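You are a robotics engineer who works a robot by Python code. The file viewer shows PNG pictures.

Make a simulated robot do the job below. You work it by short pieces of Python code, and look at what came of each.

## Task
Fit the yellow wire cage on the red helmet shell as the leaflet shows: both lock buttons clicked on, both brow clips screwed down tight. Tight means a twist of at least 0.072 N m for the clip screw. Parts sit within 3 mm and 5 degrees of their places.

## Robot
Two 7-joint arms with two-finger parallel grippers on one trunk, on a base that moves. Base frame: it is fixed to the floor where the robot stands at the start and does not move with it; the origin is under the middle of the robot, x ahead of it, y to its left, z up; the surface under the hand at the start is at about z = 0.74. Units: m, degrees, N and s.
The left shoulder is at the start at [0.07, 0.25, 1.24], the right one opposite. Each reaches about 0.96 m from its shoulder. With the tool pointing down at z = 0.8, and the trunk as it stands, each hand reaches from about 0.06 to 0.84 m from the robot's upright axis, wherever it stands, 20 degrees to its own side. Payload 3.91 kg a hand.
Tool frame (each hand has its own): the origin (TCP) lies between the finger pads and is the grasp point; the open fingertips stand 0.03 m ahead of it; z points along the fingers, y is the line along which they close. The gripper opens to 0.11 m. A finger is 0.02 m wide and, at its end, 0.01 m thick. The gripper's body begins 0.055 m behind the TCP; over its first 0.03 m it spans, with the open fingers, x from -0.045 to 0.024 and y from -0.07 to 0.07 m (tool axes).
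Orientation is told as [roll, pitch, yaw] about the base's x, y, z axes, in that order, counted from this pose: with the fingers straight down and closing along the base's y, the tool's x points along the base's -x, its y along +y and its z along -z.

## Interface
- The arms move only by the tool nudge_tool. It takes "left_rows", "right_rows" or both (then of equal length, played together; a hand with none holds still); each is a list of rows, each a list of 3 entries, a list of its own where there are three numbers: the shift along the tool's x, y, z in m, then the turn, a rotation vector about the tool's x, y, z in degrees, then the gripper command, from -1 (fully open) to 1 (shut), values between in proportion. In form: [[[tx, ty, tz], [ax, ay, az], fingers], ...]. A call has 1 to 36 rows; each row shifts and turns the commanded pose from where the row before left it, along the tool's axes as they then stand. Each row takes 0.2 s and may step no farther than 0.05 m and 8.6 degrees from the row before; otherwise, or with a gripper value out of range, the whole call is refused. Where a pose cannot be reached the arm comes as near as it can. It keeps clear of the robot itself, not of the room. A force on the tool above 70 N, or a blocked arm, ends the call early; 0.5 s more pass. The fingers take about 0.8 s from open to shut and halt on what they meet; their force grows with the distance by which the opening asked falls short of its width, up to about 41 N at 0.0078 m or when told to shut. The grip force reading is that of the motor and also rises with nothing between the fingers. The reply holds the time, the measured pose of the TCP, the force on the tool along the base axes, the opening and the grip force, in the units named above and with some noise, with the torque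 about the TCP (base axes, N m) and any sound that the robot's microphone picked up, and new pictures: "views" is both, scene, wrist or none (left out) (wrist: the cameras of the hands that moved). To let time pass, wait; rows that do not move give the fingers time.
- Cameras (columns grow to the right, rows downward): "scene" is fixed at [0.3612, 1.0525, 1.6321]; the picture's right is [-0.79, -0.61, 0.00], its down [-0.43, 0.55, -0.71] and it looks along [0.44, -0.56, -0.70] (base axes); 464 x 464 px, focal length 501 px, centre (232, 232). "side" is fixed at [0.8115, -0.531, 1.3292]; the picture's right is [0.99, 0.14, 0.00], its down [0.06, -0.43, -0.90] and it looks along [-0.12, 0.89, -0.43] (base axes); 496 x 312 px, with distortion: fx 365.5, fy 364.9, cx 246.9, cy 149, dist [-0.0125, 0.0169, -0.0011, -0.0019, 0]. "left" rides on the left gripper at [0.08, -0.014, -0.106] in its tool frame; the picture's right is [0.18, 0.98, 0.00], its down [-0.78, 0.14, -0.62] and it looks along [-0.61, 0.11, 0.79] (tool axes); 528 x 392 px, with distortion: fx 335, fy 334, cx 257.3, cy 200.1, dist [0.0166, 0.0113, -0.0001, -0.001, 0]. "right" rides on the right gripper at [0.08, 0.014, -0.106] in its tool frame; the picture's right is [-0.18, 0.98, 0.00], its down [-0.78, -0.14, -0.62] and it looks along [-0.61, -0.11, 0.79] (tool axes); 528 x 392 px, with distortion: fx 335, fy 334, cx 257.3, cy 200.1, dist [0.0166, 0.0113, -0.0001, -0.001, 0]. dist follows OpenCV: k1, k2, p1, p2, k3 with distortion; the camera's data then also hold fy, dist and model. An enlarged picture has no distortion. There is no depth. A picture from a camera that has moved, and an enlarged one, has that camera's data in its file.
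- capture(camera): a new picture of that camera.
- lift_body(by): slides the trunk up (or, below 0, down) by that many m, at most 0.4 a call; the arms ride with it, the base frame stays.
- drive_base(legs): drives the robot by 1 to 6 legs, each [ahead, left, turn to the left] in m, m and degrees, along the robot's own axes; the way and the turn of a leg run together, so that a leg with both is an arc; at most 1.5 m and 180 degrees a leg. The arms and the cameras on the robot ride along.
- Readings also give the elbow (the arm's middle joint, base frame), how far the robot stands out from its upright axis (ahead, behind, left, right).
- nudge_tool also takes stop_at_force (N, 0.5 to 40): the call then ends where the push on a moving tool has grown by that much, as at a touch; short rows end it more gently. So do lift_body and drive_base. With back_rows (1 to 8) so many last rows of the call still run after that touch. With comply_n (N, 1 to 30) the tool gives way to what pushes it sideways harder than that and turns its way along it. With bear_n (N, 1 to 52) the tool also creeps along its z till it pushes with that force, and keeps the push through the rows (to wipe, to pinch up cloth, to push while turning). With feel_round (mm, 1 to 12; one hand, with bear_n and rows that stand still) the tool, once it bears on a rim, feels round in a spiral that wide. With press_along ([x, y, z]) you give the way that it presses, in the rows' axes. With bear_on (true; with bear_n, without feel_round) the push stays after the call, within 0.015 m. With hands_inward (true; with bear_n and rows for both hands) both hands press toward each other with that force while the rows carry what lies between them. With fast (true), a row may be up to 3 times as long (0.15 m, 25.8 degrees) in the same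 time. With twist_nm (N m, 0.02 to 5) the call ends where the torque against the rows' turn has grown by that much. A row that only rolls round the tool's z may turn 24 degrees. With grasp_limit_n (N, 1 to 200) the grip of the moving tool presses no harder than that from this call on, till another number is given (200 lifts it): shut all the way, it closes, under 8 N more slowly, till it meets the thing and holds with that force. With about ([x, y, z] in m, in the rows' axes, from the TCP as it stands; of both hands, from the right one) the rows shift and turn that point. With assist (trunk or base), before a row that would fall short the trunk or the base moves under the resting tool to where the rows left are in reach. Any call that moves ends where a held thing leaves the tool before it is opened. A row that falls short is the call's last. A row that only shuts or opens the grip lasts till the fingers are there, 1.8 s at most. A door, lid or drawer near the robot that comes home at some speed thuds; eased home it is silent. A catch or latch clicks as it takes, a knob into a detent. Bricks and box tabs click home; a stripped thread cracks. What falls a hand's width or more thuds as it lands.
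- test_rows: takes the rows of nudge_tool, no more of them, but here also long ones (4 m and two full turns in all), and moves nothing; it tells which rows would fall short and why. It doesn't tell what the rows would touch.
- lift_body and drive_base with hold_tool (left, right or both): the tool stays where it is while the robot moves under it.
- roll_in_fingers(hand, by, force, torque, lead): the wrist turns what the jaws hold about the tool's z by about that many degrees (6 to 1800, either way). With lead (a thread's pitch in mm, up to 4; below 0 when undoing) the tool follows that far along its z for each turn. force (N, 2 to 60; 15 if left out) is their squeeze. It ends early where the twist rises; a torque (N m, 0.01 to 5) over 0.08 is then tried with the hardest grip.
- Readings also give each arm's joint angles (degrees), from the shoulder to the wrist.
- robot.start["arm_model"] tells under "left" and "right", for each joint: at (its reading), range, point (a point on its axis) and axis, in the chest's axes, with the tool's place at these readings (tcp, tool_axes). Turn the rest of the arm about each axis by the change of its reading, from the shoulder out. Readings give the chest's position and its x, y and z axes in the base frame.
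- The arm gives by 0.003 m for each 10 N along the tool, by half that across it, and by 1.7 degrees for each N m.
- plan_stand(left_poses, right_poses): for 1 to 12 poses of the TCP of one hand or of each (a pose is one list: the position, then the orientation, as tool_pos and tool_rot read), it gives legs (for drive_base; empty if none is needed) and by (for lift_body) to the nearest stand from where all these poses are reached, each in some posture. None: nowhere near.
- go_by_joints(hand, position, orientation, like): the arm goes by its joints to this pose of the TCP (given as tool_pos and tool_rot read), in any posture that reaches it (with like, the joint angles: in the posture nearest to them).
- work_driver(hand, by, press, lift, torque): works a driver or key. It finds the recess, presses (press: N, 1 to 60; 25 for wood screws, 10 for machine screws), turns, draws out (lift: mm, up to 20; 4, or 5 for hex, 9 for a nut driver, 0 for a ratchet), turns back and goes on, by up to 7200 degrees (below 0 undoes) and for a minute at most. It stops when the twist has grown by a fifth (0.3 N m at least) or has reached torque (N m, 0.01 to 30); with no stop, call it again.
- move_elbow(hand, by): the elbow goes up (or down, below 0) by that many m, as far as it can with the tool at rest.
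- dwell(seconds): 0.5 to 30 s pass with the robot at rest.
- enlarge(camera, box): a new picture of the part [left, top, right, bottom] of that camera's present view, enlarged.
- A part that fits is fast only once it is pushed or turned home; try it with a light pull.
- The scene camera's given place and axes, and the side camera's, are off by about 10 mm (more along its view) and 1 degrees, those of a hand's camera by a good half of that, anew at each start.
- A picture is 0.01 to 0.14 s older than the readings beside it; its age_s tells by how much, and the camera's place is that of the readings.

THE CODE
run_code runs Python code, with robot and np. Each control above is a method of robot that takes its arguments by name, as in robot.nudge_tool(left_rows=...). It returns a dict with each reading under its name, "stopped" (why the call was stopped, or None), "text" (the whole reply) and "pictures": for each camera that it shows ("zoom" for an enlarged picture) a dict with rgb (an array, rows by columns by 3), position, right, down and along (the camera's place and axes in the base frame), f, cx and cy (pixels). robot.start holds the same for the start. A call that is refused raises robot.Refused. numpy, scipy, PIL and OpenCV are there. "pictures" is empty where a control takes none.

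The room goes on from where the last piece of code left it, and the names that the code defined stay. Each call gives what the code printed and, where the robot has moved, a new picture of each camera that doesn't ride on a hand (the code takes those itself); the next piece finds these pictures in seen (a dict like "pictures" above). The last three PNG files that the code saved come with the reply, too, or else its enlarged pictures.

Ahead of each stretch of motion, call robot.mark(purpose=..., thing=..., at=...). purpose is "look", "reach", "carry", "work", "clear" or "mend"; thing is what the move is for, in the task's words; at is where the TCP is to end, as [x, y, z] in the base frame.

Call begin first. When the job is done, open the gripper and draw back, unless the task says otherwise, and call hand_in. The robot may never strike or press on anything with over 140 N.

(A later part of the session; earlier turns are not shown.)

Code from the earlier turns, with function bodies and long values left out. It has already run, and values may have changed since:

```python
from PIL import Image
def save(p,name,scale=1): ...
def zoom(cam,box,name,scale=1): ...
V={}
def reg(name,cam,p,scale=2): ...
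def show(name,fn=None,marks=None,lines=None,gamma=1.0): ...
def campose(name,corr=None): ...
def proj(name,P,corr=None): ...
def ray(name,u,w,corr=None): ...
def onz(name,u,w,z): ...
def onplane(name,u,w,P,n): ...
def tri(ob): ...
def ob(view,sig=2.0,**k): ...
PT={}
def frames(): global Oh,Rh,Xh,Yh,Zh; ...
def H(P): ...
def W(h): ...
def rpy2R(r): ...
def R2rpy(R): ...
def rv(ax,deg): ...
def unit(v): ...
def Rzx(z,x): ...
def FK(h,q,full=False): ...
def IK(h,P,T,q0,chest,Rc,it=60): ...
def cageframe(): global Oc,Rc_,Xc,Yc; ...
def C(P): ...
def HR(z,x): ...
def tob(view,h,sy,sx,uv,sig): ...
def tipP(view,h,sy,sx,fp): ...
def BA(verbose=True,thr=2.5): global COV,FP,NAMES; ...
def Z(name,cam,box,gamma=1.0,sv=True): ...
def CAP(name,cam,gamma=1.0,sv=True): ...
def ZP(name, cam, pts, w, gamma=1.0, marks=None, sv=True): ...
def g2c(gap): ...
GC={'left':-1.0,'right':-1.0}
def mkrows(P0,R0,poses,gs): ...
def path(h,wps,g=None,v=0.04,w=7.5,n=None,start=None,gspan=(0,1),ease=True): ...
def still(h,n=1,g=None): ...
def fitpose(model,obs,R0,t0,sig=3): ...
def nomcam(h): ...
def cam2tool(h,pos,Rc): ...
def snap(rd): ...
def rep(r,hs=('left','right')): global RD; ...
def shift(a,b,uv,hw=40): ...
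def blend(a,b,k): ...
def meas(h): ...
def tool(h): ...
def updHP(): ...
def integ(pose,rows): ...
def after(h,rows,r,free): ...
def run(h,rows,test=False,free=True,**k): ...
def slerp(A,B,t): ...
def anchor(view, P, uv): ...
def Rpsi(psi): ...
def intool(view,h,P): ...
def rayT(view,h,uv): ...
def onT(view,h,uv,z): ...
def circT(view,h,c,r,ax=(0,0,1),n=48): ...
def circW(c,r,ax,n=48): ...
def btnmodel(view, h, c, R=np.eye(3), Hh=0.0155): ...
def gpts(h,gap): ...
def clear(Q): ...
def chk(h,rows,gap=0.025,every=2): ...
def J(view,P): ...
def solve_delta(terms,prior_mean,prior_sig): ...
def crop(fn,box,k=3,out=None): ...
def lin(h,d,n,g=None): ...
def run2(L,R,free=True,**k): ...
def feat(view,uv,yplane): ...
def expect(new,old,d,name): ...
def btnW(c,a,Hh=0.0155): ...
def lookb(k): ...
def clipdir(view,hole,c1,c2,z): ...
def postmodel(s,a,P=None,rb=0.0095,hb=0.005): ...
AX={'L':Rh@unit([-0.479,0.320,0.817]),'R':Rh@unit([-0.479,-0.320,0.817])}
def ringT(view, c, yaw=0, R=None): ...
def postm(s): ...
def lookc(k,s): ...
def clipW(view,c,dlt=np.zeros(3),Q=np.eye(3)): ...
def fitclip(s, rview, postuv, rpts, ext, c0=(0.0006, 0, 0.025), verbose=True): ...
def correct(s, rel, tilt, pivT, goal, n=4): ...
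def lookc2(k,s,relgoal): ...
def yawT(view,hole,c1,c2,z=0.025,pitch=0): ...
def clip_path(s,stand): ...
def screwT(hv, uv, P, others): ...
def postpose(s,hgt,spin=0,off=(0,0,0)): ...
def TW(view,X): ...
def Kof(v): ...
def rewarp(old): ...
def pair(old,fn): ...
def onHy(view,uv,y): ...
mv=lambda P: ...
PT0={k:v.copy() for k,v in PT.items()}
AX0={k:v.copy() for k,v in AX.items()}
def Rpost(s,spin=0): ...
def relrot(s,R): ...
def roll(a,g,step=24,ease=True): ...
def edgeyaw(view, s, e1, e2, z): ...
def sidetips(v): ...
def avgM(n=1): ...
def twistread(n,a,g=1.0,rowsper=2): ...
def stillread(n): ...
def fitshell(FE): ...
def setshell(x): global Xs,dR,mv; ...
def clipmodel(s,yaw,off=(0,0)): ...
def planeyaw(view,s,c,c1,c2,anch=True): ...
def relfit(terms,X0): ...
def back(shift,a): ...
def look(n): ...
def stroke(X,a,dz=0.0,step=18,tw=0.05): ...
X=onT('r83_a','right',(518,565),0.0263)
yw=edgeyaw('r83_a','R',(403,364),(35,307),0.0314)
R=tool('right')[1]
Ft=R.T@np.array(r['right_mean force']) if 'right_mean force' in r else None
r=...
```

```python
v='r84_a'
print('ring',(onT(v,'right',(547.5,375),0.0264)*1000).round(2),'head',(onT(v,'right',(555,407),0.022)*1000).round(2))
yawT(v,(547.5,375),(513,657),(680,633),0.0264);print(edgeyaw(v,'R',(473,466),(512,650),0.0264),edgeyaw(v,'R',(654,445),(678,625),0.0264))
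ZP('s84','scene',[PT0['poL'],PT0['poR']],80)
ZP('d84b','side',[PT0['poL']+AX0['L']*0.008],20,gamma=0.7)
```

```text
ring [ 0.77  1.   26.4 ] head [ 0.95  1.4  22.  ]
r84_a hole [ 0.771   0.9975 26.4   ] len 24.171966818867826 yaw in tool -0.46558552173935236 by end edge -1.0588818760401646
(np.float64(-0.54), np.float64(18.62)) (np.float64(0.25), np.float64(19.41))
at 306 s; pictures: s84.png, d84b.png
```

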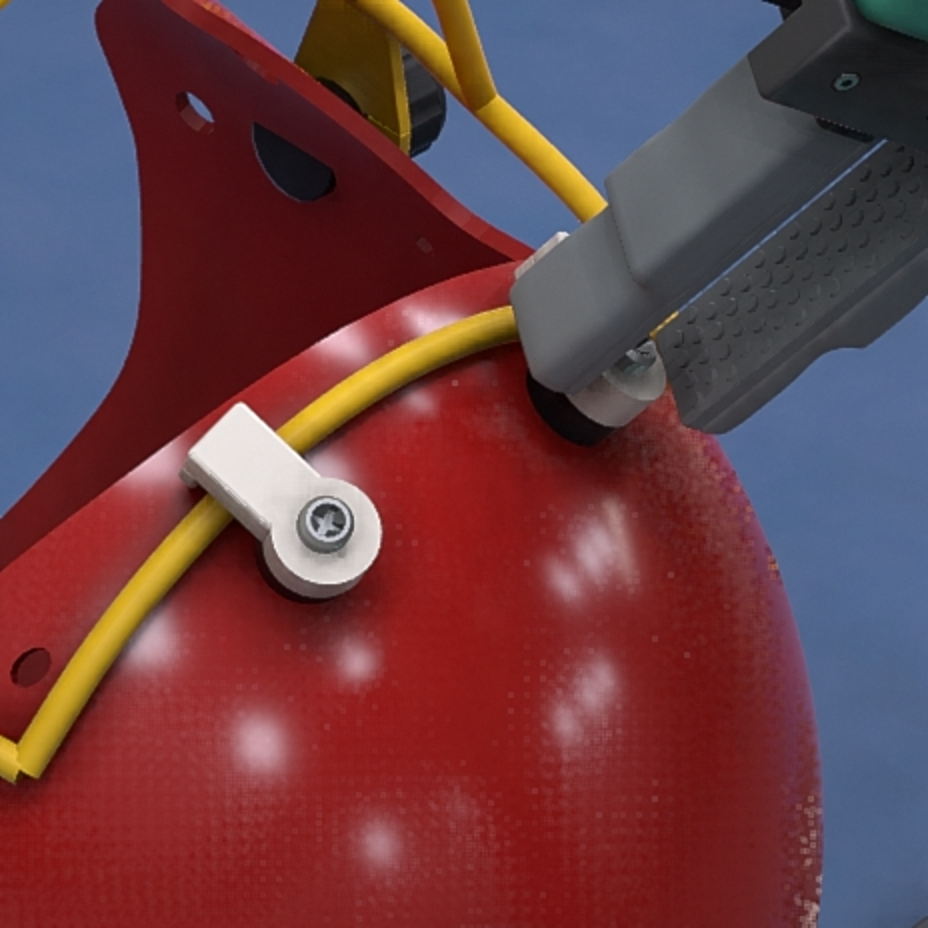

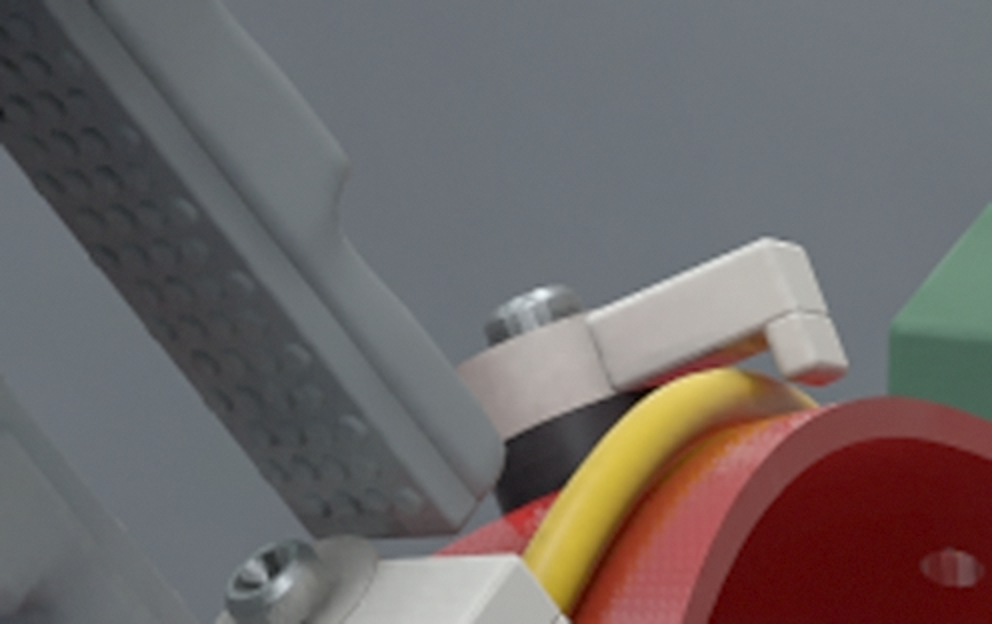

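```python
F2=[('s51',(172,101),(196,110),-0.095),('s51',(406,234),(424,244),-0.10),('s51',(462,95),(482,106),-0.115),('s51',(36,695),(31,666),0.071),('s51',(30,804),(20,779),0.085)]
F2=[(v,onHy(v,np.array(a),y),np.array(b,float)-a) for v,a,b,y in F2]
F2+=[('s51',PT0['poL'],np.array([-4,-23.])),('s51',PT0['poR'],np.array([3,-10.])),('d58b',PT0['hL'],np.array([33,-14.])),('d58b',PT0['poL'],np.array([25,-10.]))]
x=fitshell(F2);setshell(x)
p,R=tool('right');sp,lean=relrot('R',V['r84_a']['hands']['right'][1]);print(sp,lean)
yaw=sp-0.4
r=run('right',[[[0.0009,0.0011,0.0003],[0,0,0],GC['right']]]+still('right',1)+still('right',1,1.0),grasp_limit_n=2,free=False)
Z('r85_0','right',[190,110,350,229],gamma=0.8)
p,R=tool('right');piv=np.array([0,0,0.026]);Rn=Rpost('R',sp-yaw-0.6)
rows=path('right',[(p+R@piv-Rn@piv,Rn)],n=5)+still('right',2)
r=run('right',rows,free=False)
Z('r85_a','right',[190,110,350,229],gamma=0.8);ZP('l85_b','left',[PT['poR']+AX['R']*0.008],50,gamma=0.8)
print(relrot('R',V['r85_a']['hands']['right'][1]));sidetips('l85_b')
```

```text
res [-0.6  0.3 -0.  -0.3  0.3 -0.4 -0.7  2.4  0.7 -3.9 -0.3  0.5  0.2  1.3 -0.7  0.9  0.4 -0.8]
t mm [ 0.27 -1.37 -0.01] rot deg H [ 1.35  0.93 -1.64] sd [0.08 0.13 0.06]
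L [-0.1282  0.0319  0.0555] [ 2.92 -1.89  1.87] axis change 1.59
R [-0.1305 -0.0362  0.0543] [ 0.96 -1.84  0.29] axis change 0.39
20.020246461104417 [-0.77  0.12]
t 306.9 stopped None
right H [-0.144  -0.0453  0.0776] read [-0.1458 -0.0448  0.0783] rot [ 32.32 -16.17 -42.73] 
  F_H [ 1.18  0.21 -0.3 ] F_tool [-0.76  0.4   0.89] M_tool [-0.007  0.005  0.005] gap 0.0175 grip 5.1 q [85.0, 14.7, -113.4, 118.3, -145.0, 65.2, -30.0]
  > left_mean force: [0.11, 0.05, 0.19]
  > right_mean force: [0.37, -0.02, -0.1]
  > right joints allow a turn about the tool's z of: [250.0, -190.0]
  now right [-0.1449 -0.0451  0.078 ]
t 308.4 stopped None
right H [-0.1446 -0.0443  0.0794] read [-0.1458 -0.0433  0.0787] rot [ 25.21 -25.34 -23.26] 
  F_H [-0.41  0.03  0.7 ] F_tool [ 0.07  0.28 -0.76] M_tool [ 0.034 -0.028 -0.031] gap 0.018 grip 4.6 q [90.6, 12.2, -118.5, 118.0, -143.4, 60.9, -45.2]
  > left_mean force: [0.46, 0.07, -0.36]
  > right_mean force: [-0.83, -1.24, 0.08]
  > right joints allow a turn about the tool's z of: [270.0, -170.0]
  now right [-0.1452 -0.0438  0.0791]
(np.float64(-0.24888351848806597), array([0.08, 0.04]))
{'-1-1': array([443., 593.]), '-11': array([752., 496.]), '1-1': array([336., 613.]), '11': array([657., 512.])}
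[[16.26 -5.16  4.61]
 [-5.1   0.93 18.74]]
at 308 s; pictures: scene, side, r85_0.png, r85_a.png, l85_b.png
```

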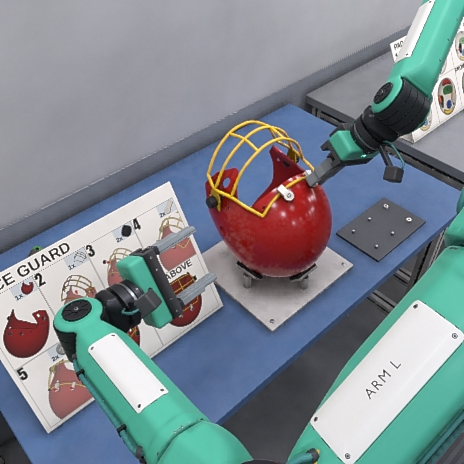

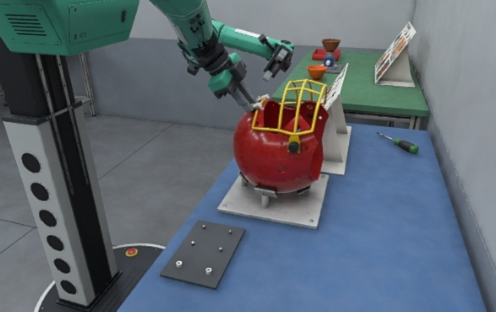

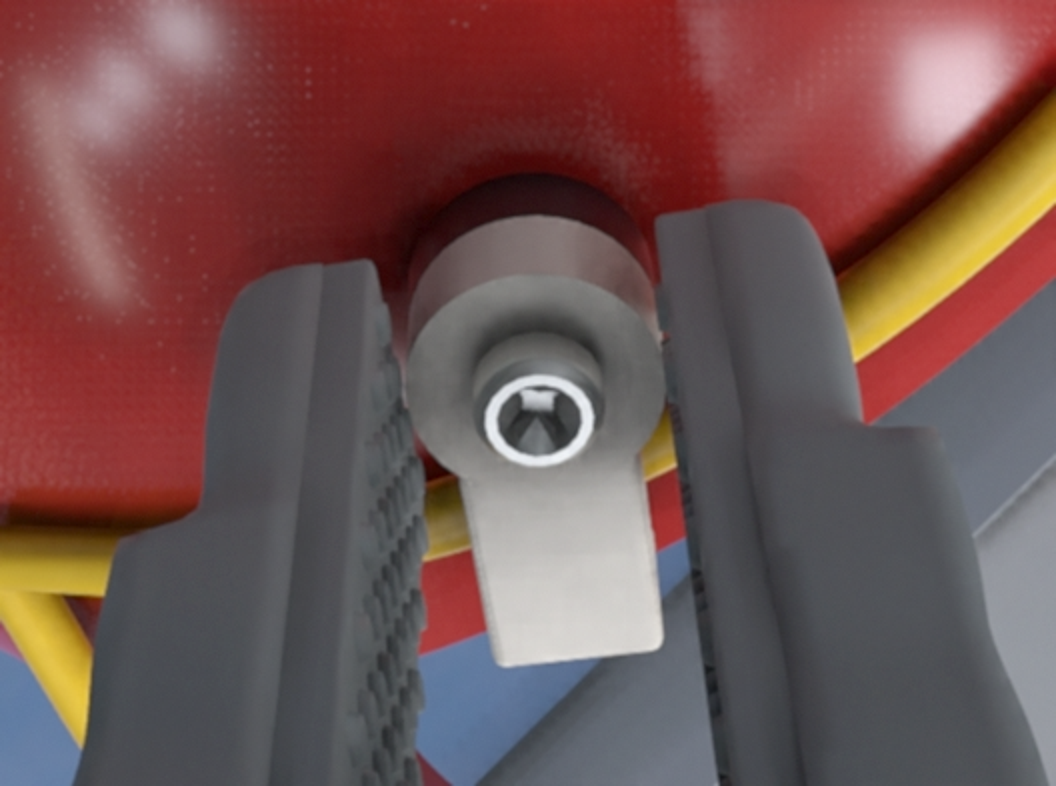

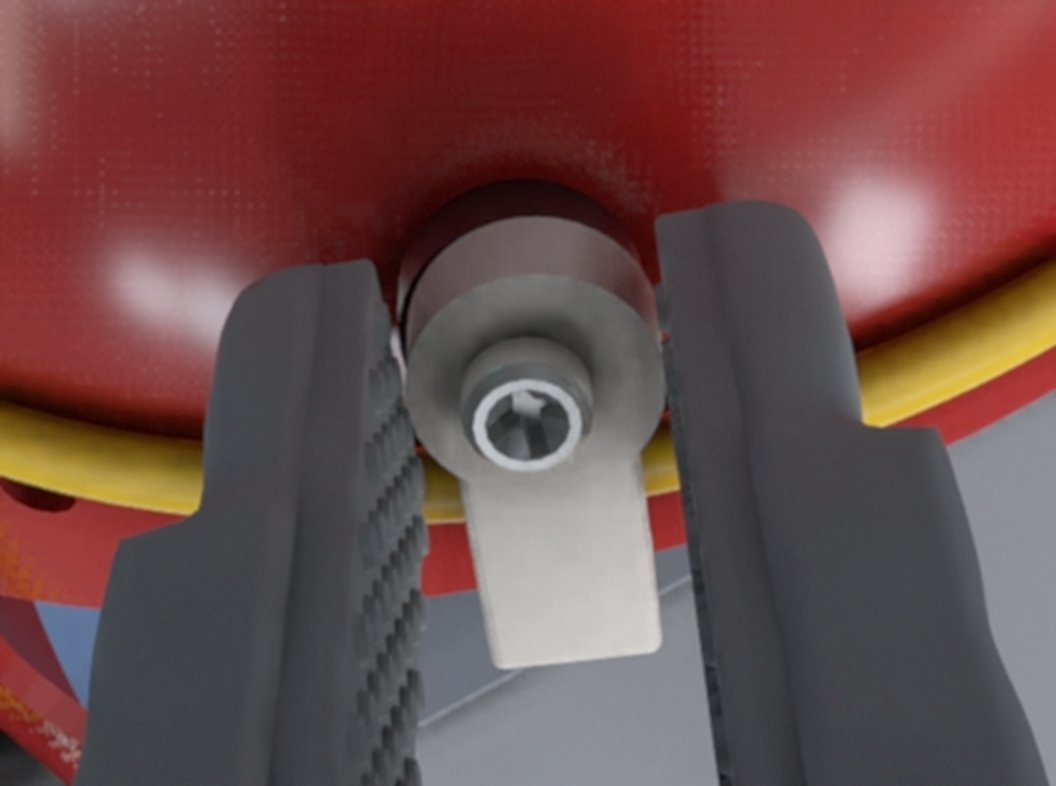

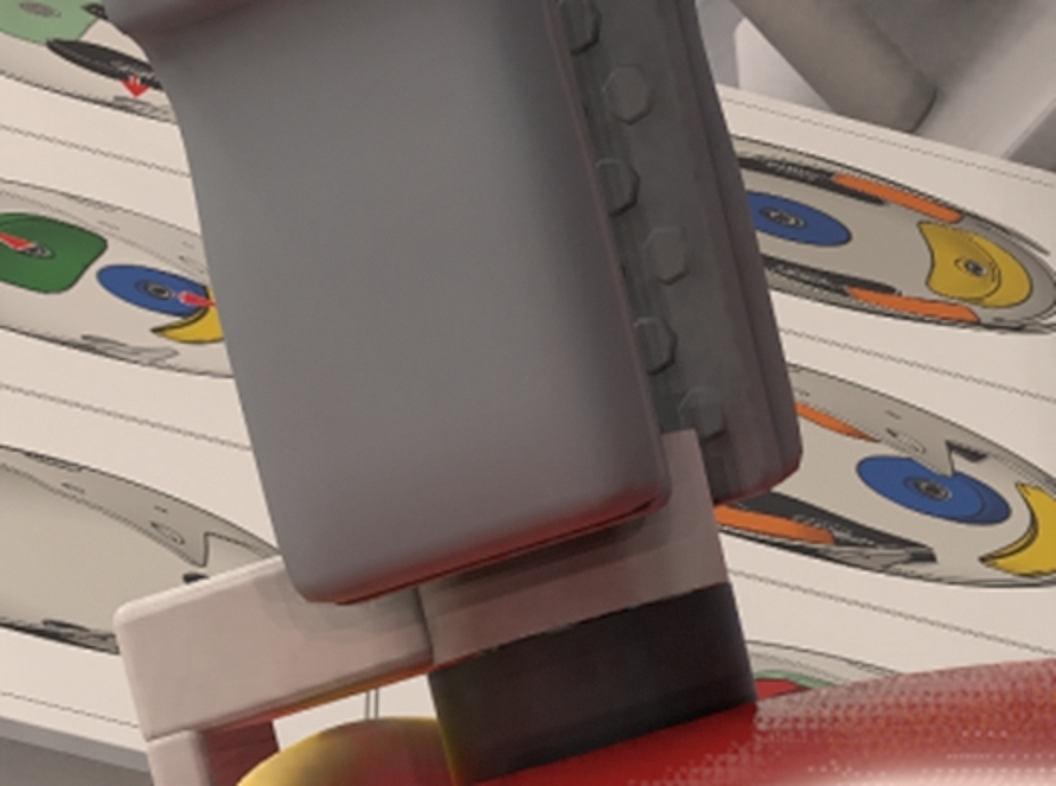

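```python
v='r85_a'
print('ring',(onT(v,'right',(535,390),0.0262)*1000).round(2),'head',(onT(v,'right',(527,425),0.0218)*1000).round(2))
yawT(v,(535,390),(496,669),(662,652),0.0262);print(edgeyaw(v,'R',(461,482),(495,662),0.0262),edgeyaw(v,'R',(641,458),(661,645),0.0262))
r=run('right',[[[0.0002,-0.0005,0],[0,0,-0.9],1.0]]*2+still('right',2),free=False)
Z('r86_0','right',[190,110,350,229],gamma=0.8)
g=g2c(0.022);g2=g2c(0.018)
rows=still('right',1,g)+[[[0,0,-0.002],[0,0,0],g],[[-0.0003,0.0003,-0.0038],[0,0,0],g],[[0,0,0],[0,0,0],g]]+roll(-78,g2)+still('right',1,g2)
r=run('right',rows,free=False);look(86)
```

```text
ring [-0.16 -0.01 26.2 ] head [-0.03 -0.64 21.8 ]
r85_a hole [-0.1593 -0.01   26.2   ] len 24.353250470464786 yaw in tool 0.63809224269384 by end edge 1.905666351895178
(np.float64(0.76), np.float64(0.51)) (np.float64(1.7), np.float64(1.45))
t 309.3 stopped None
right H [-0.145  -0.0462  0.0795] read [-0.147  -0.0445  0.0786] rot [ 24.43 -26.01 -21.48] 
  F_H [ 0.74 -0.17 -0.1 ] F_tool [-0.64 -0.2   0.38] M_tool [ 0.054 -0.012  0.014] gap 0.018 grip 4.7 q [91.0, 12.1, -118.9, 118.2, -143.4, 60.5, -46.4]
  > left_mean force: [-0.09, 0.36, 0.03]
  > right_mean force: [0.7, -0.22, 0.1]
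  > right joints allow a turn about the tool's z of: [270.0, -170.0]
  now right [-0.146  -0.0453  0.0791]
t 311.9 stopped None
right H [-0.1485 -0.0474  0.0826] read [-0.1481 -0.0454  0.0827] rot [-23.33 -27.08  67.94] 
  F_H [ 0.43 -0.13 -0.1 ] F_tool [ 0.08 -0.38  0.24] M_tool [-0.02   0.019  0.015] gap 0.0176 grip 0.0 q [103.0, 4.8, -129.5, 119.1, -143.2, 52.1, -110.2]
  > right joints allow a turn about the tool's z of: [350.0, -90.0]
  now right [-0.1483 -0.0464  0.0827]
(np.float64(-79.9903609792796), array([0.07, 0.05]))
{'-1-1': array([329., 505.]), '-11': array([487., 473.]), '1-1': array([623., 408.]), '11': array([774., 378.])}
[[ 7.98 15.14  4.61]
 [-1.61 -5.02 18.9 ]]
at 312 s; pictures: scene, side, r86_0.png, r86_a.png, l86_b.png
```

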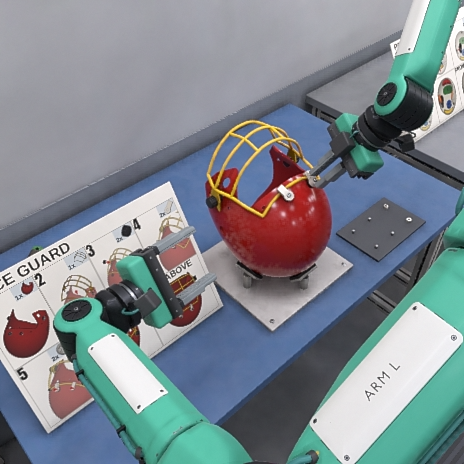

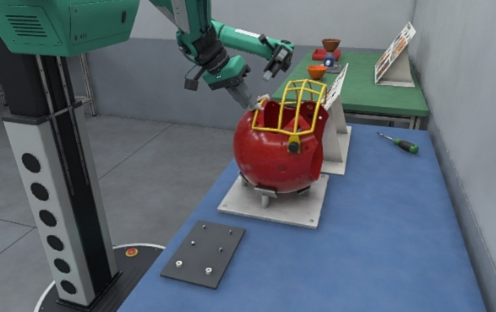

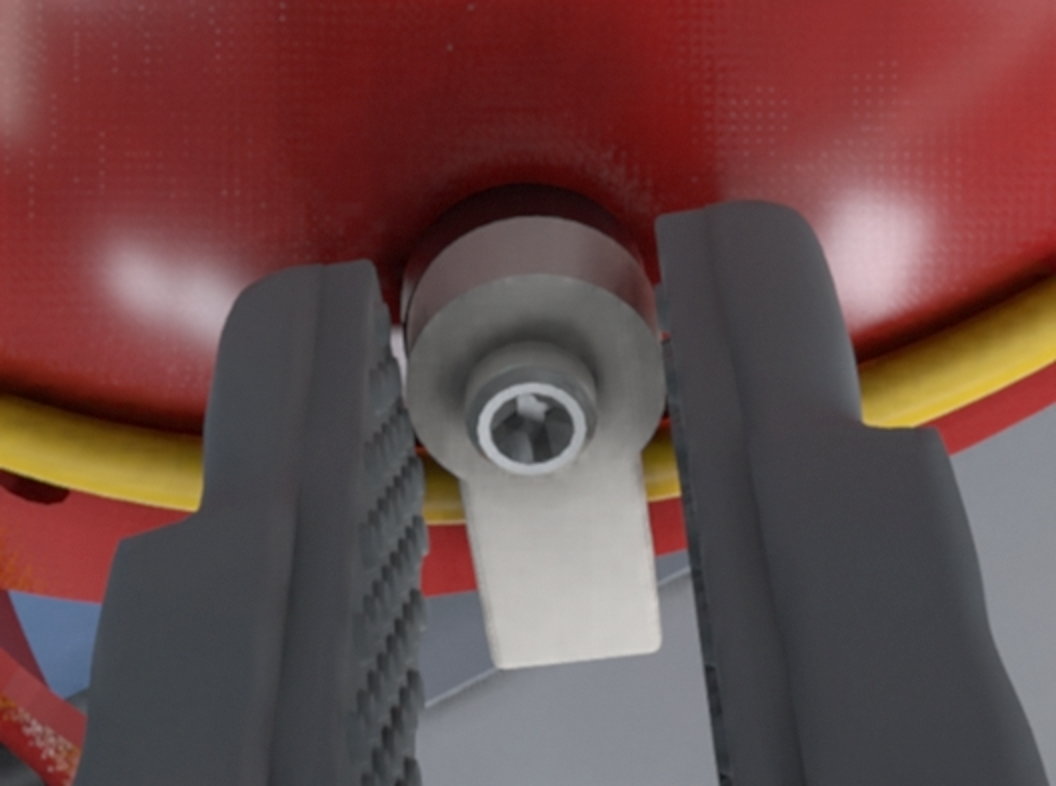

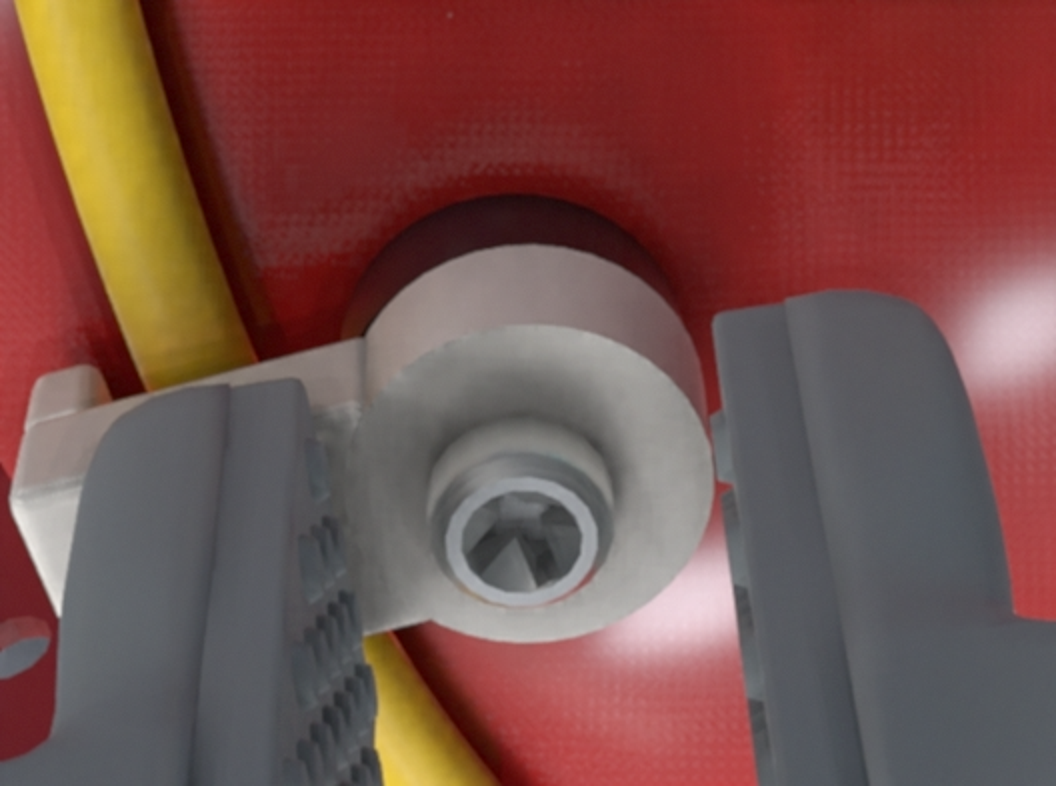

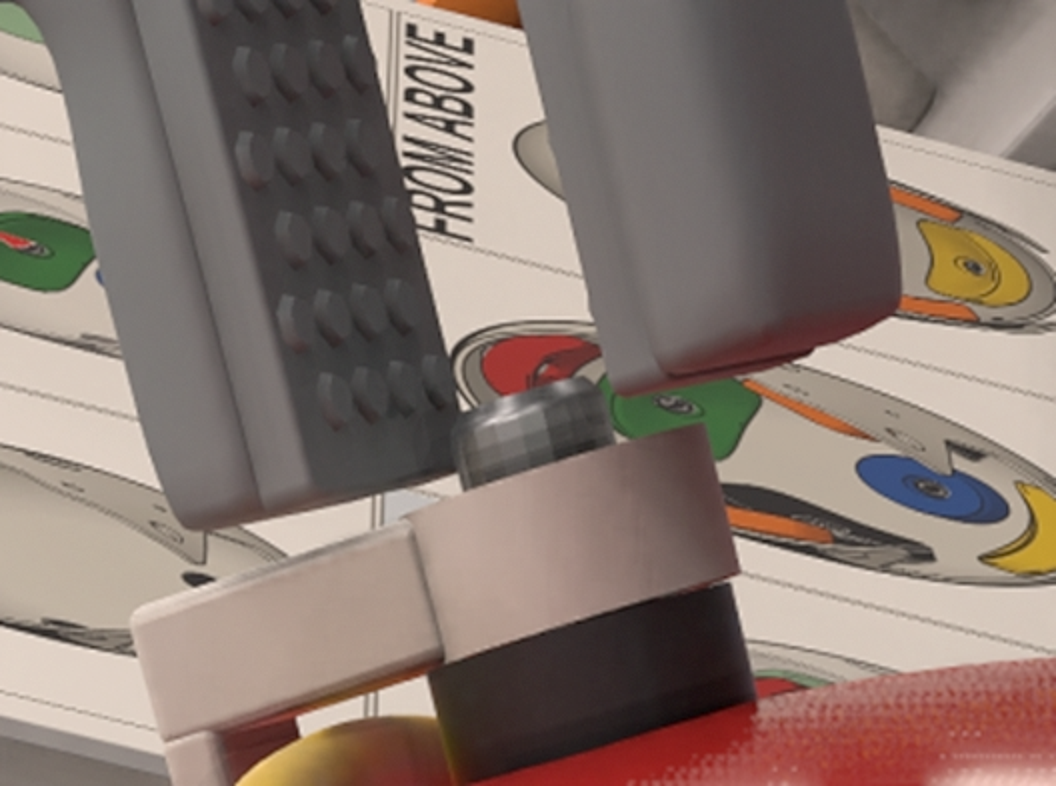

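```python
print(edgeyaw('r86_a','R',(363,337),(25,424),0.0383),edgeyaw('r86_a','R',(358,407),(14,493),0.0317))
X=onT('r86_a','right',(522,541),0.0275);print((X*1000).round(2))
robot.mark(purpose='work',thing='clip screw of the right brow clip',at=[float(x) for x in postpose('R',0.0038)[0]])
r=run('right',[[[float(X[0]),float(X[1]),0.0009],[0,0,0],GC['right']]]+still('right',1)+still('right',1,1.0),grasp_limit_n=7,free=False)
Z('r87_0','right',[245,150,295,187],gamma=0.8)
r=run('right',still('right',1)+roll(140,1.0,step=10),grasp_limit_n=200,twist_nm=0.12,free=False)
print(relrot('R',tool('right')[1]))
Z('r87_a','right',[245,150,295,187],gamma=0.8,sv=False);Z('r87_b','right',[215,110,325,192],gamma=0.8);ZP('l87_b','left',[PT['poR']+AX['R']*0.008],50,gamma=0.8)
Image.fromarray(np.hstack([V['r87_0']['rgb'],V['r87_a']['rgb']])).save('cmp.png')
```

```text
(np.float64(83.57), np.float64(3.58)) (np.float64(83.77), np.float64(3.78))
[ 0.55 -0.67 27.5 ]
t 313.5 stopped None
right H [-0.1476 -0.0478  0.0825] read [-0.1478 -0.0463  0.0826] rot [-23.33 -27.38  67.83] 
  F_H [-0.51  0.01  0.7 ] F_tool [-0.24  0.2  -0.81] M_tool [-0.018  0.015 -0.009] gap 0.0075 grip 26.7 q [102.8, 5.0, -129.6, 119.0, -143.7, 52.0, -110.1]
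  > left_mean force: [0.11, 0.12, 0.09]
  > right_mean force: [-0.36, 0.05, -0.24]
  > right joints allow a turn about the tool's z of: [350.0, -90.0]
  now right [-0.1477 -0.0471  0.0826]
t 317.0 stopped None
right H [-0.1467 -0.0466  0.0829] read [-0.1463 -0.0481  0.0828] rot [ 34.72   7.06 -75.57] 
  F_H [2.46 2.16 0.2 ] F_tool [0.97 2.62 1.72] M_tool [-0.017  0.009 -0.021] gap 0.0074 grip 26.4 q [62.9, 20.0, -91.2, 118.9, -149.7, 77.8, -11.2]
  > right joints allow a turn about the tool's z of: [210.0, -230.0]
  now right [-0.1465 -0.0474  0.0829]
(np.float64(60.055908465405295), array([-0.14,  0.23]))
at 317 s; pictures: scene, side, r87_b.png, l87_b.png, cmp.png
```

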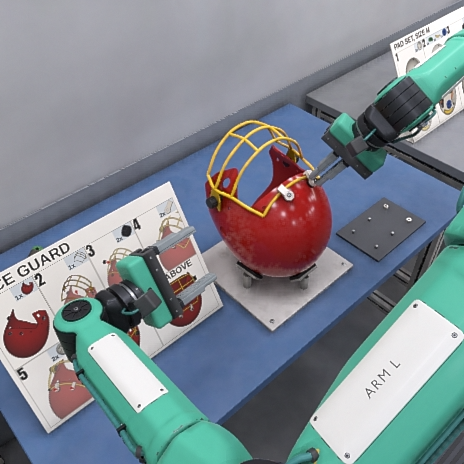

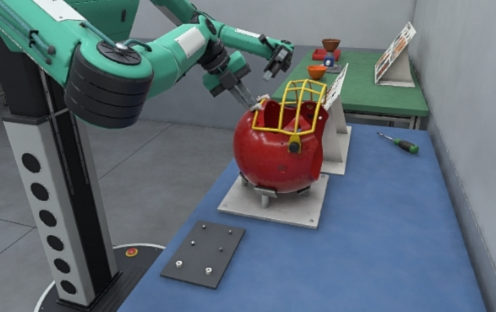

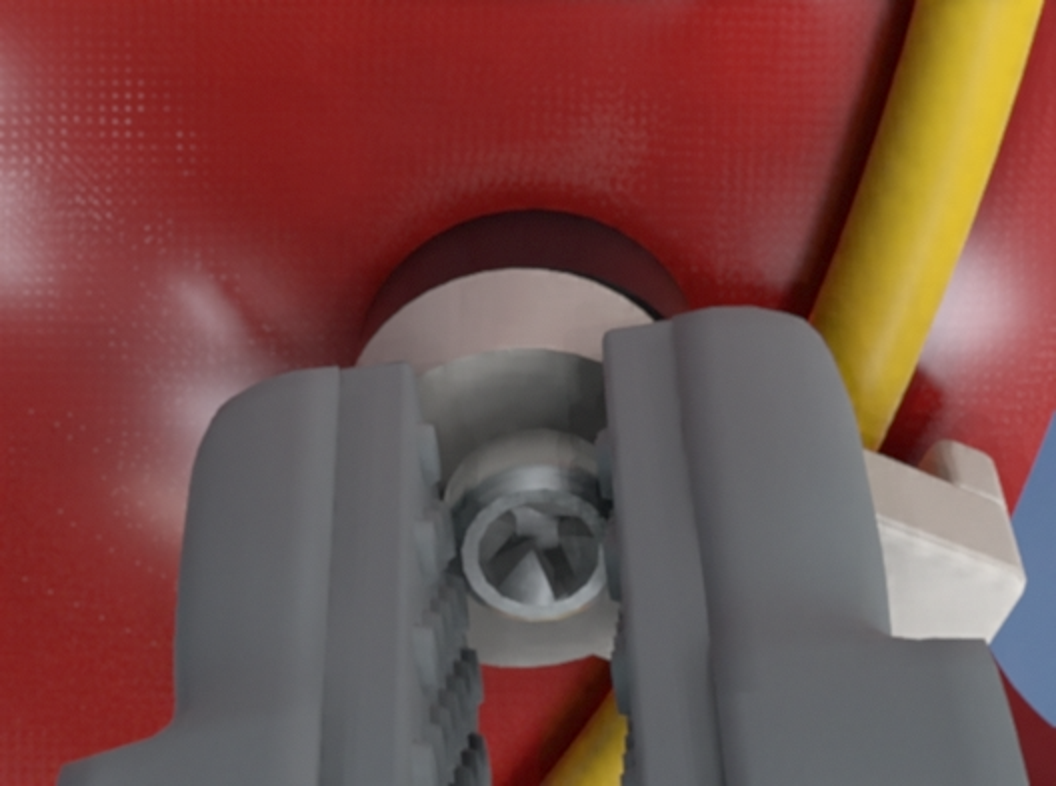

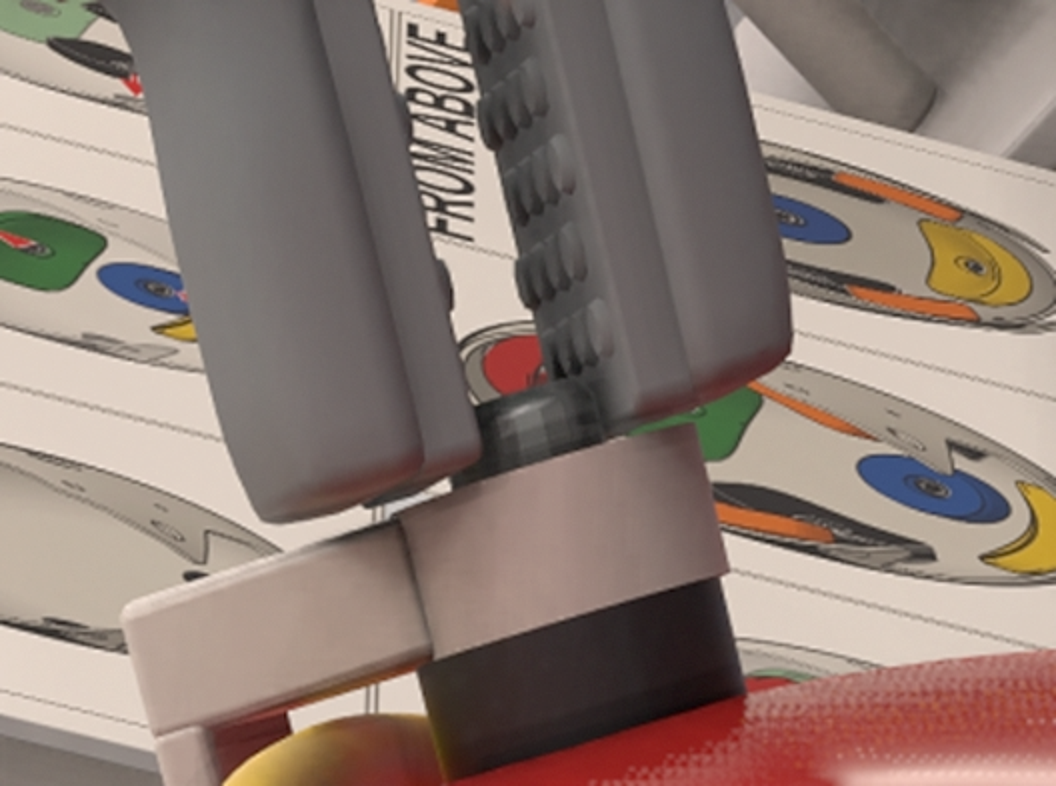

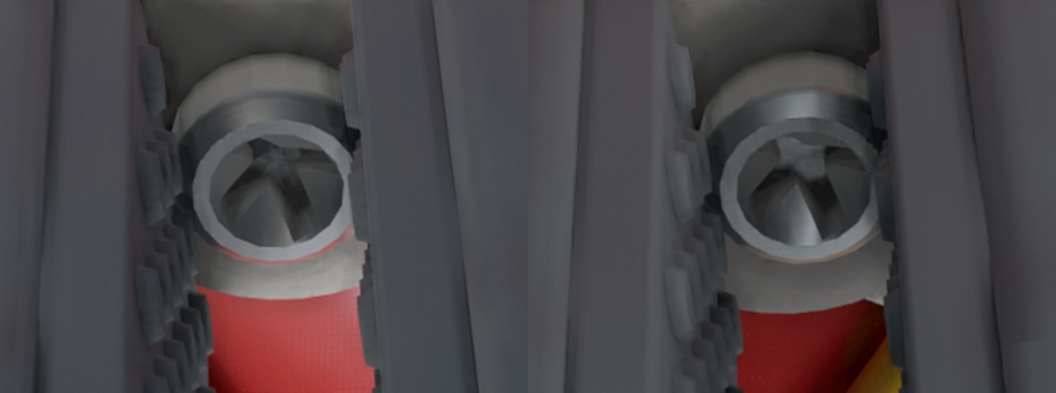

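```python
print(edgeyaw('r87_b','R',(880,517),(1018,574),0.0306),edgeyaw('r87_b','R',(866,450),(997,500),0.0372))
Z('r87_c','right',[285,140,345,185],gamma=0.8)
ZP('s87R','scene',[PT['poR']-Rpost('R')[:,0]*0.008],24,sv=False);show('s87R',lines=clipmodel('R',0))
ZP('d87R','side',[PT['poR']-Rpost('R')[:,0]*0.008],30,sv=False);show('d87R',lines=clipmodel('R',0),gamma=0.8)
```

```text
(np.float64(-55.55), np.float64(4.48)) (np.float64(-57.43), np.float64(2.6))
at 317 s; pictures: r87_c.png, s87R.png, d87R.png
```

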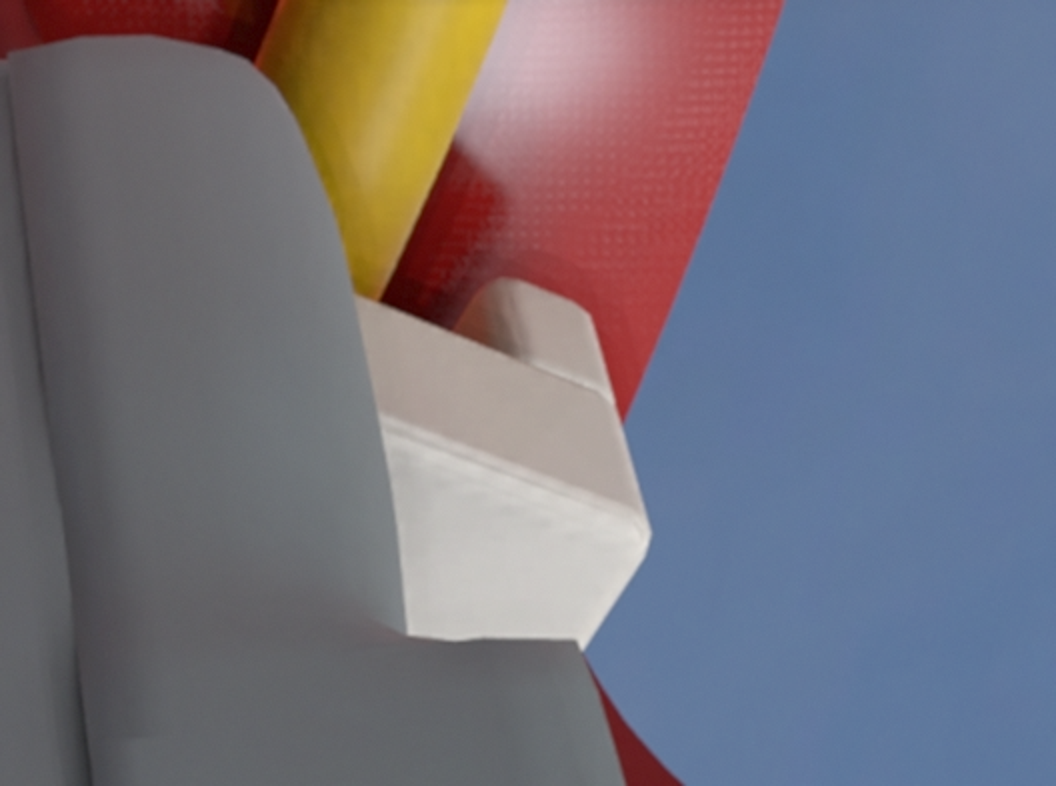

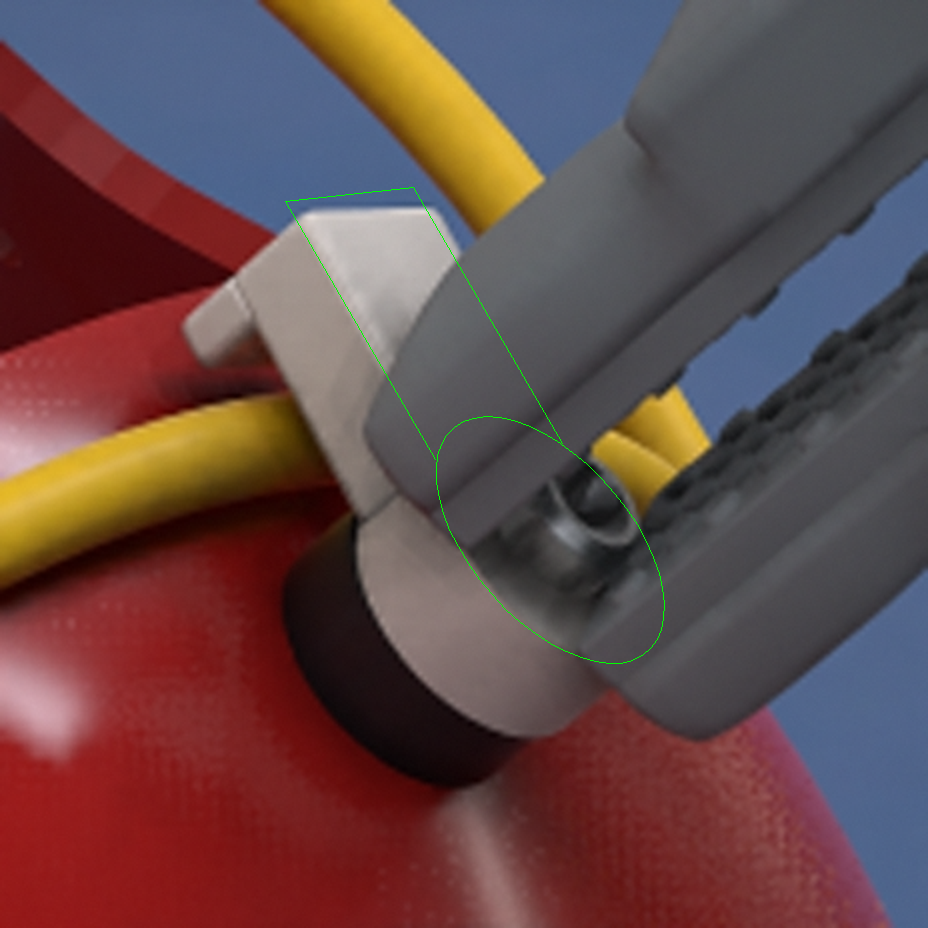

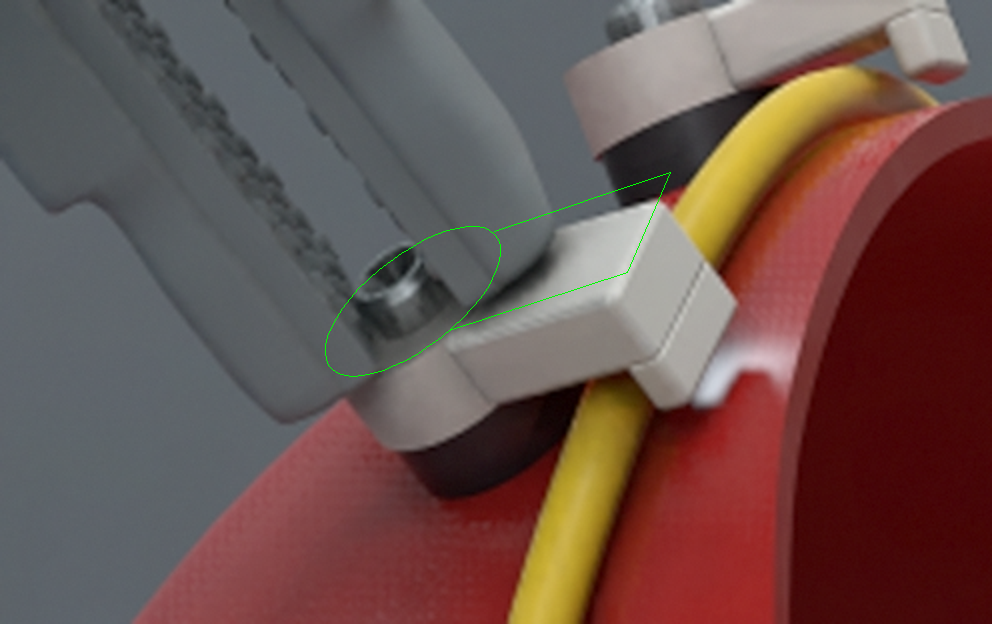

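```python
robot.mark(purpose='mend',thing='right brow clip',at=[float(x) for x in postpose('R',-0.001)[0]])
X=onT('r87_b','right',(535,555),0.0267);print((X*1000).round(2))
g=g2c(0.024)
rows=still('right',1,g2c(0.018))+[[[float(X[0])+0.0002,0.0006,-0.0012],[0,0,-6],g]]+roll(-50.3,g)+[[[0,0,0.002],[0,0,0],g],[[0,0,0.003],[0,0,0],g],[[0,0,0.001],[0,0,0],g]]+still('right',2,g)
r=run('right',rows,free=False)
Z('r88_a','right',[190,110,350,229],gamma=0.8);ZP('l88_b','left',[PT['poR']+AX['R']*0.008],50,gamma=0.8)
print(relrot('R',V['r88_a']['hands']['right'][1]));sidetips('l88_b')
ZP('s88','scene',[PT0['poL'],PT0['poR']],80)
```

```text
[ 0.17 -0.12 26.7 ]
t 319.6 stopped None
right H [-0.1453 -0.0448  0.0769] read [-0.1459 -0.0439  0.0775] rot [ 27.07 -23.38 -27.13] 
  F_H [-0.14 -0.33  0.5 ] F_tool [-0.16 -0.1  -0.59] M_tool [ 0.004 -0.011 -0.008] gap 0.0246 grip 0.0 q [79.1, 17.1, -107.1, 118.1, -145.1, 68.2, -52.9]
  > left_mean force: [0.26, 0.12, -0.03]
  > right_mean force: [0.17, 0.14, -0.16]
  > right joints allow a turn about the tool's z of: [270.0, -180.0]
  now right [-0.1456 -0.0443  0.0772]
(np.float64(3.780572623856135), array([0.28, 0.3 ]))
{'-1-1': array([519., 592.]), '-11': array([815., 498.]), '1-1': array([353., 626.]), '11': array([661., 528.])}
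[[15.61 -6.12  4.52]
 [-4.99  1.22 18.38]]
at 320 s; pictures: scene, side, r88_a.png, l88_b.png, s88.png
```

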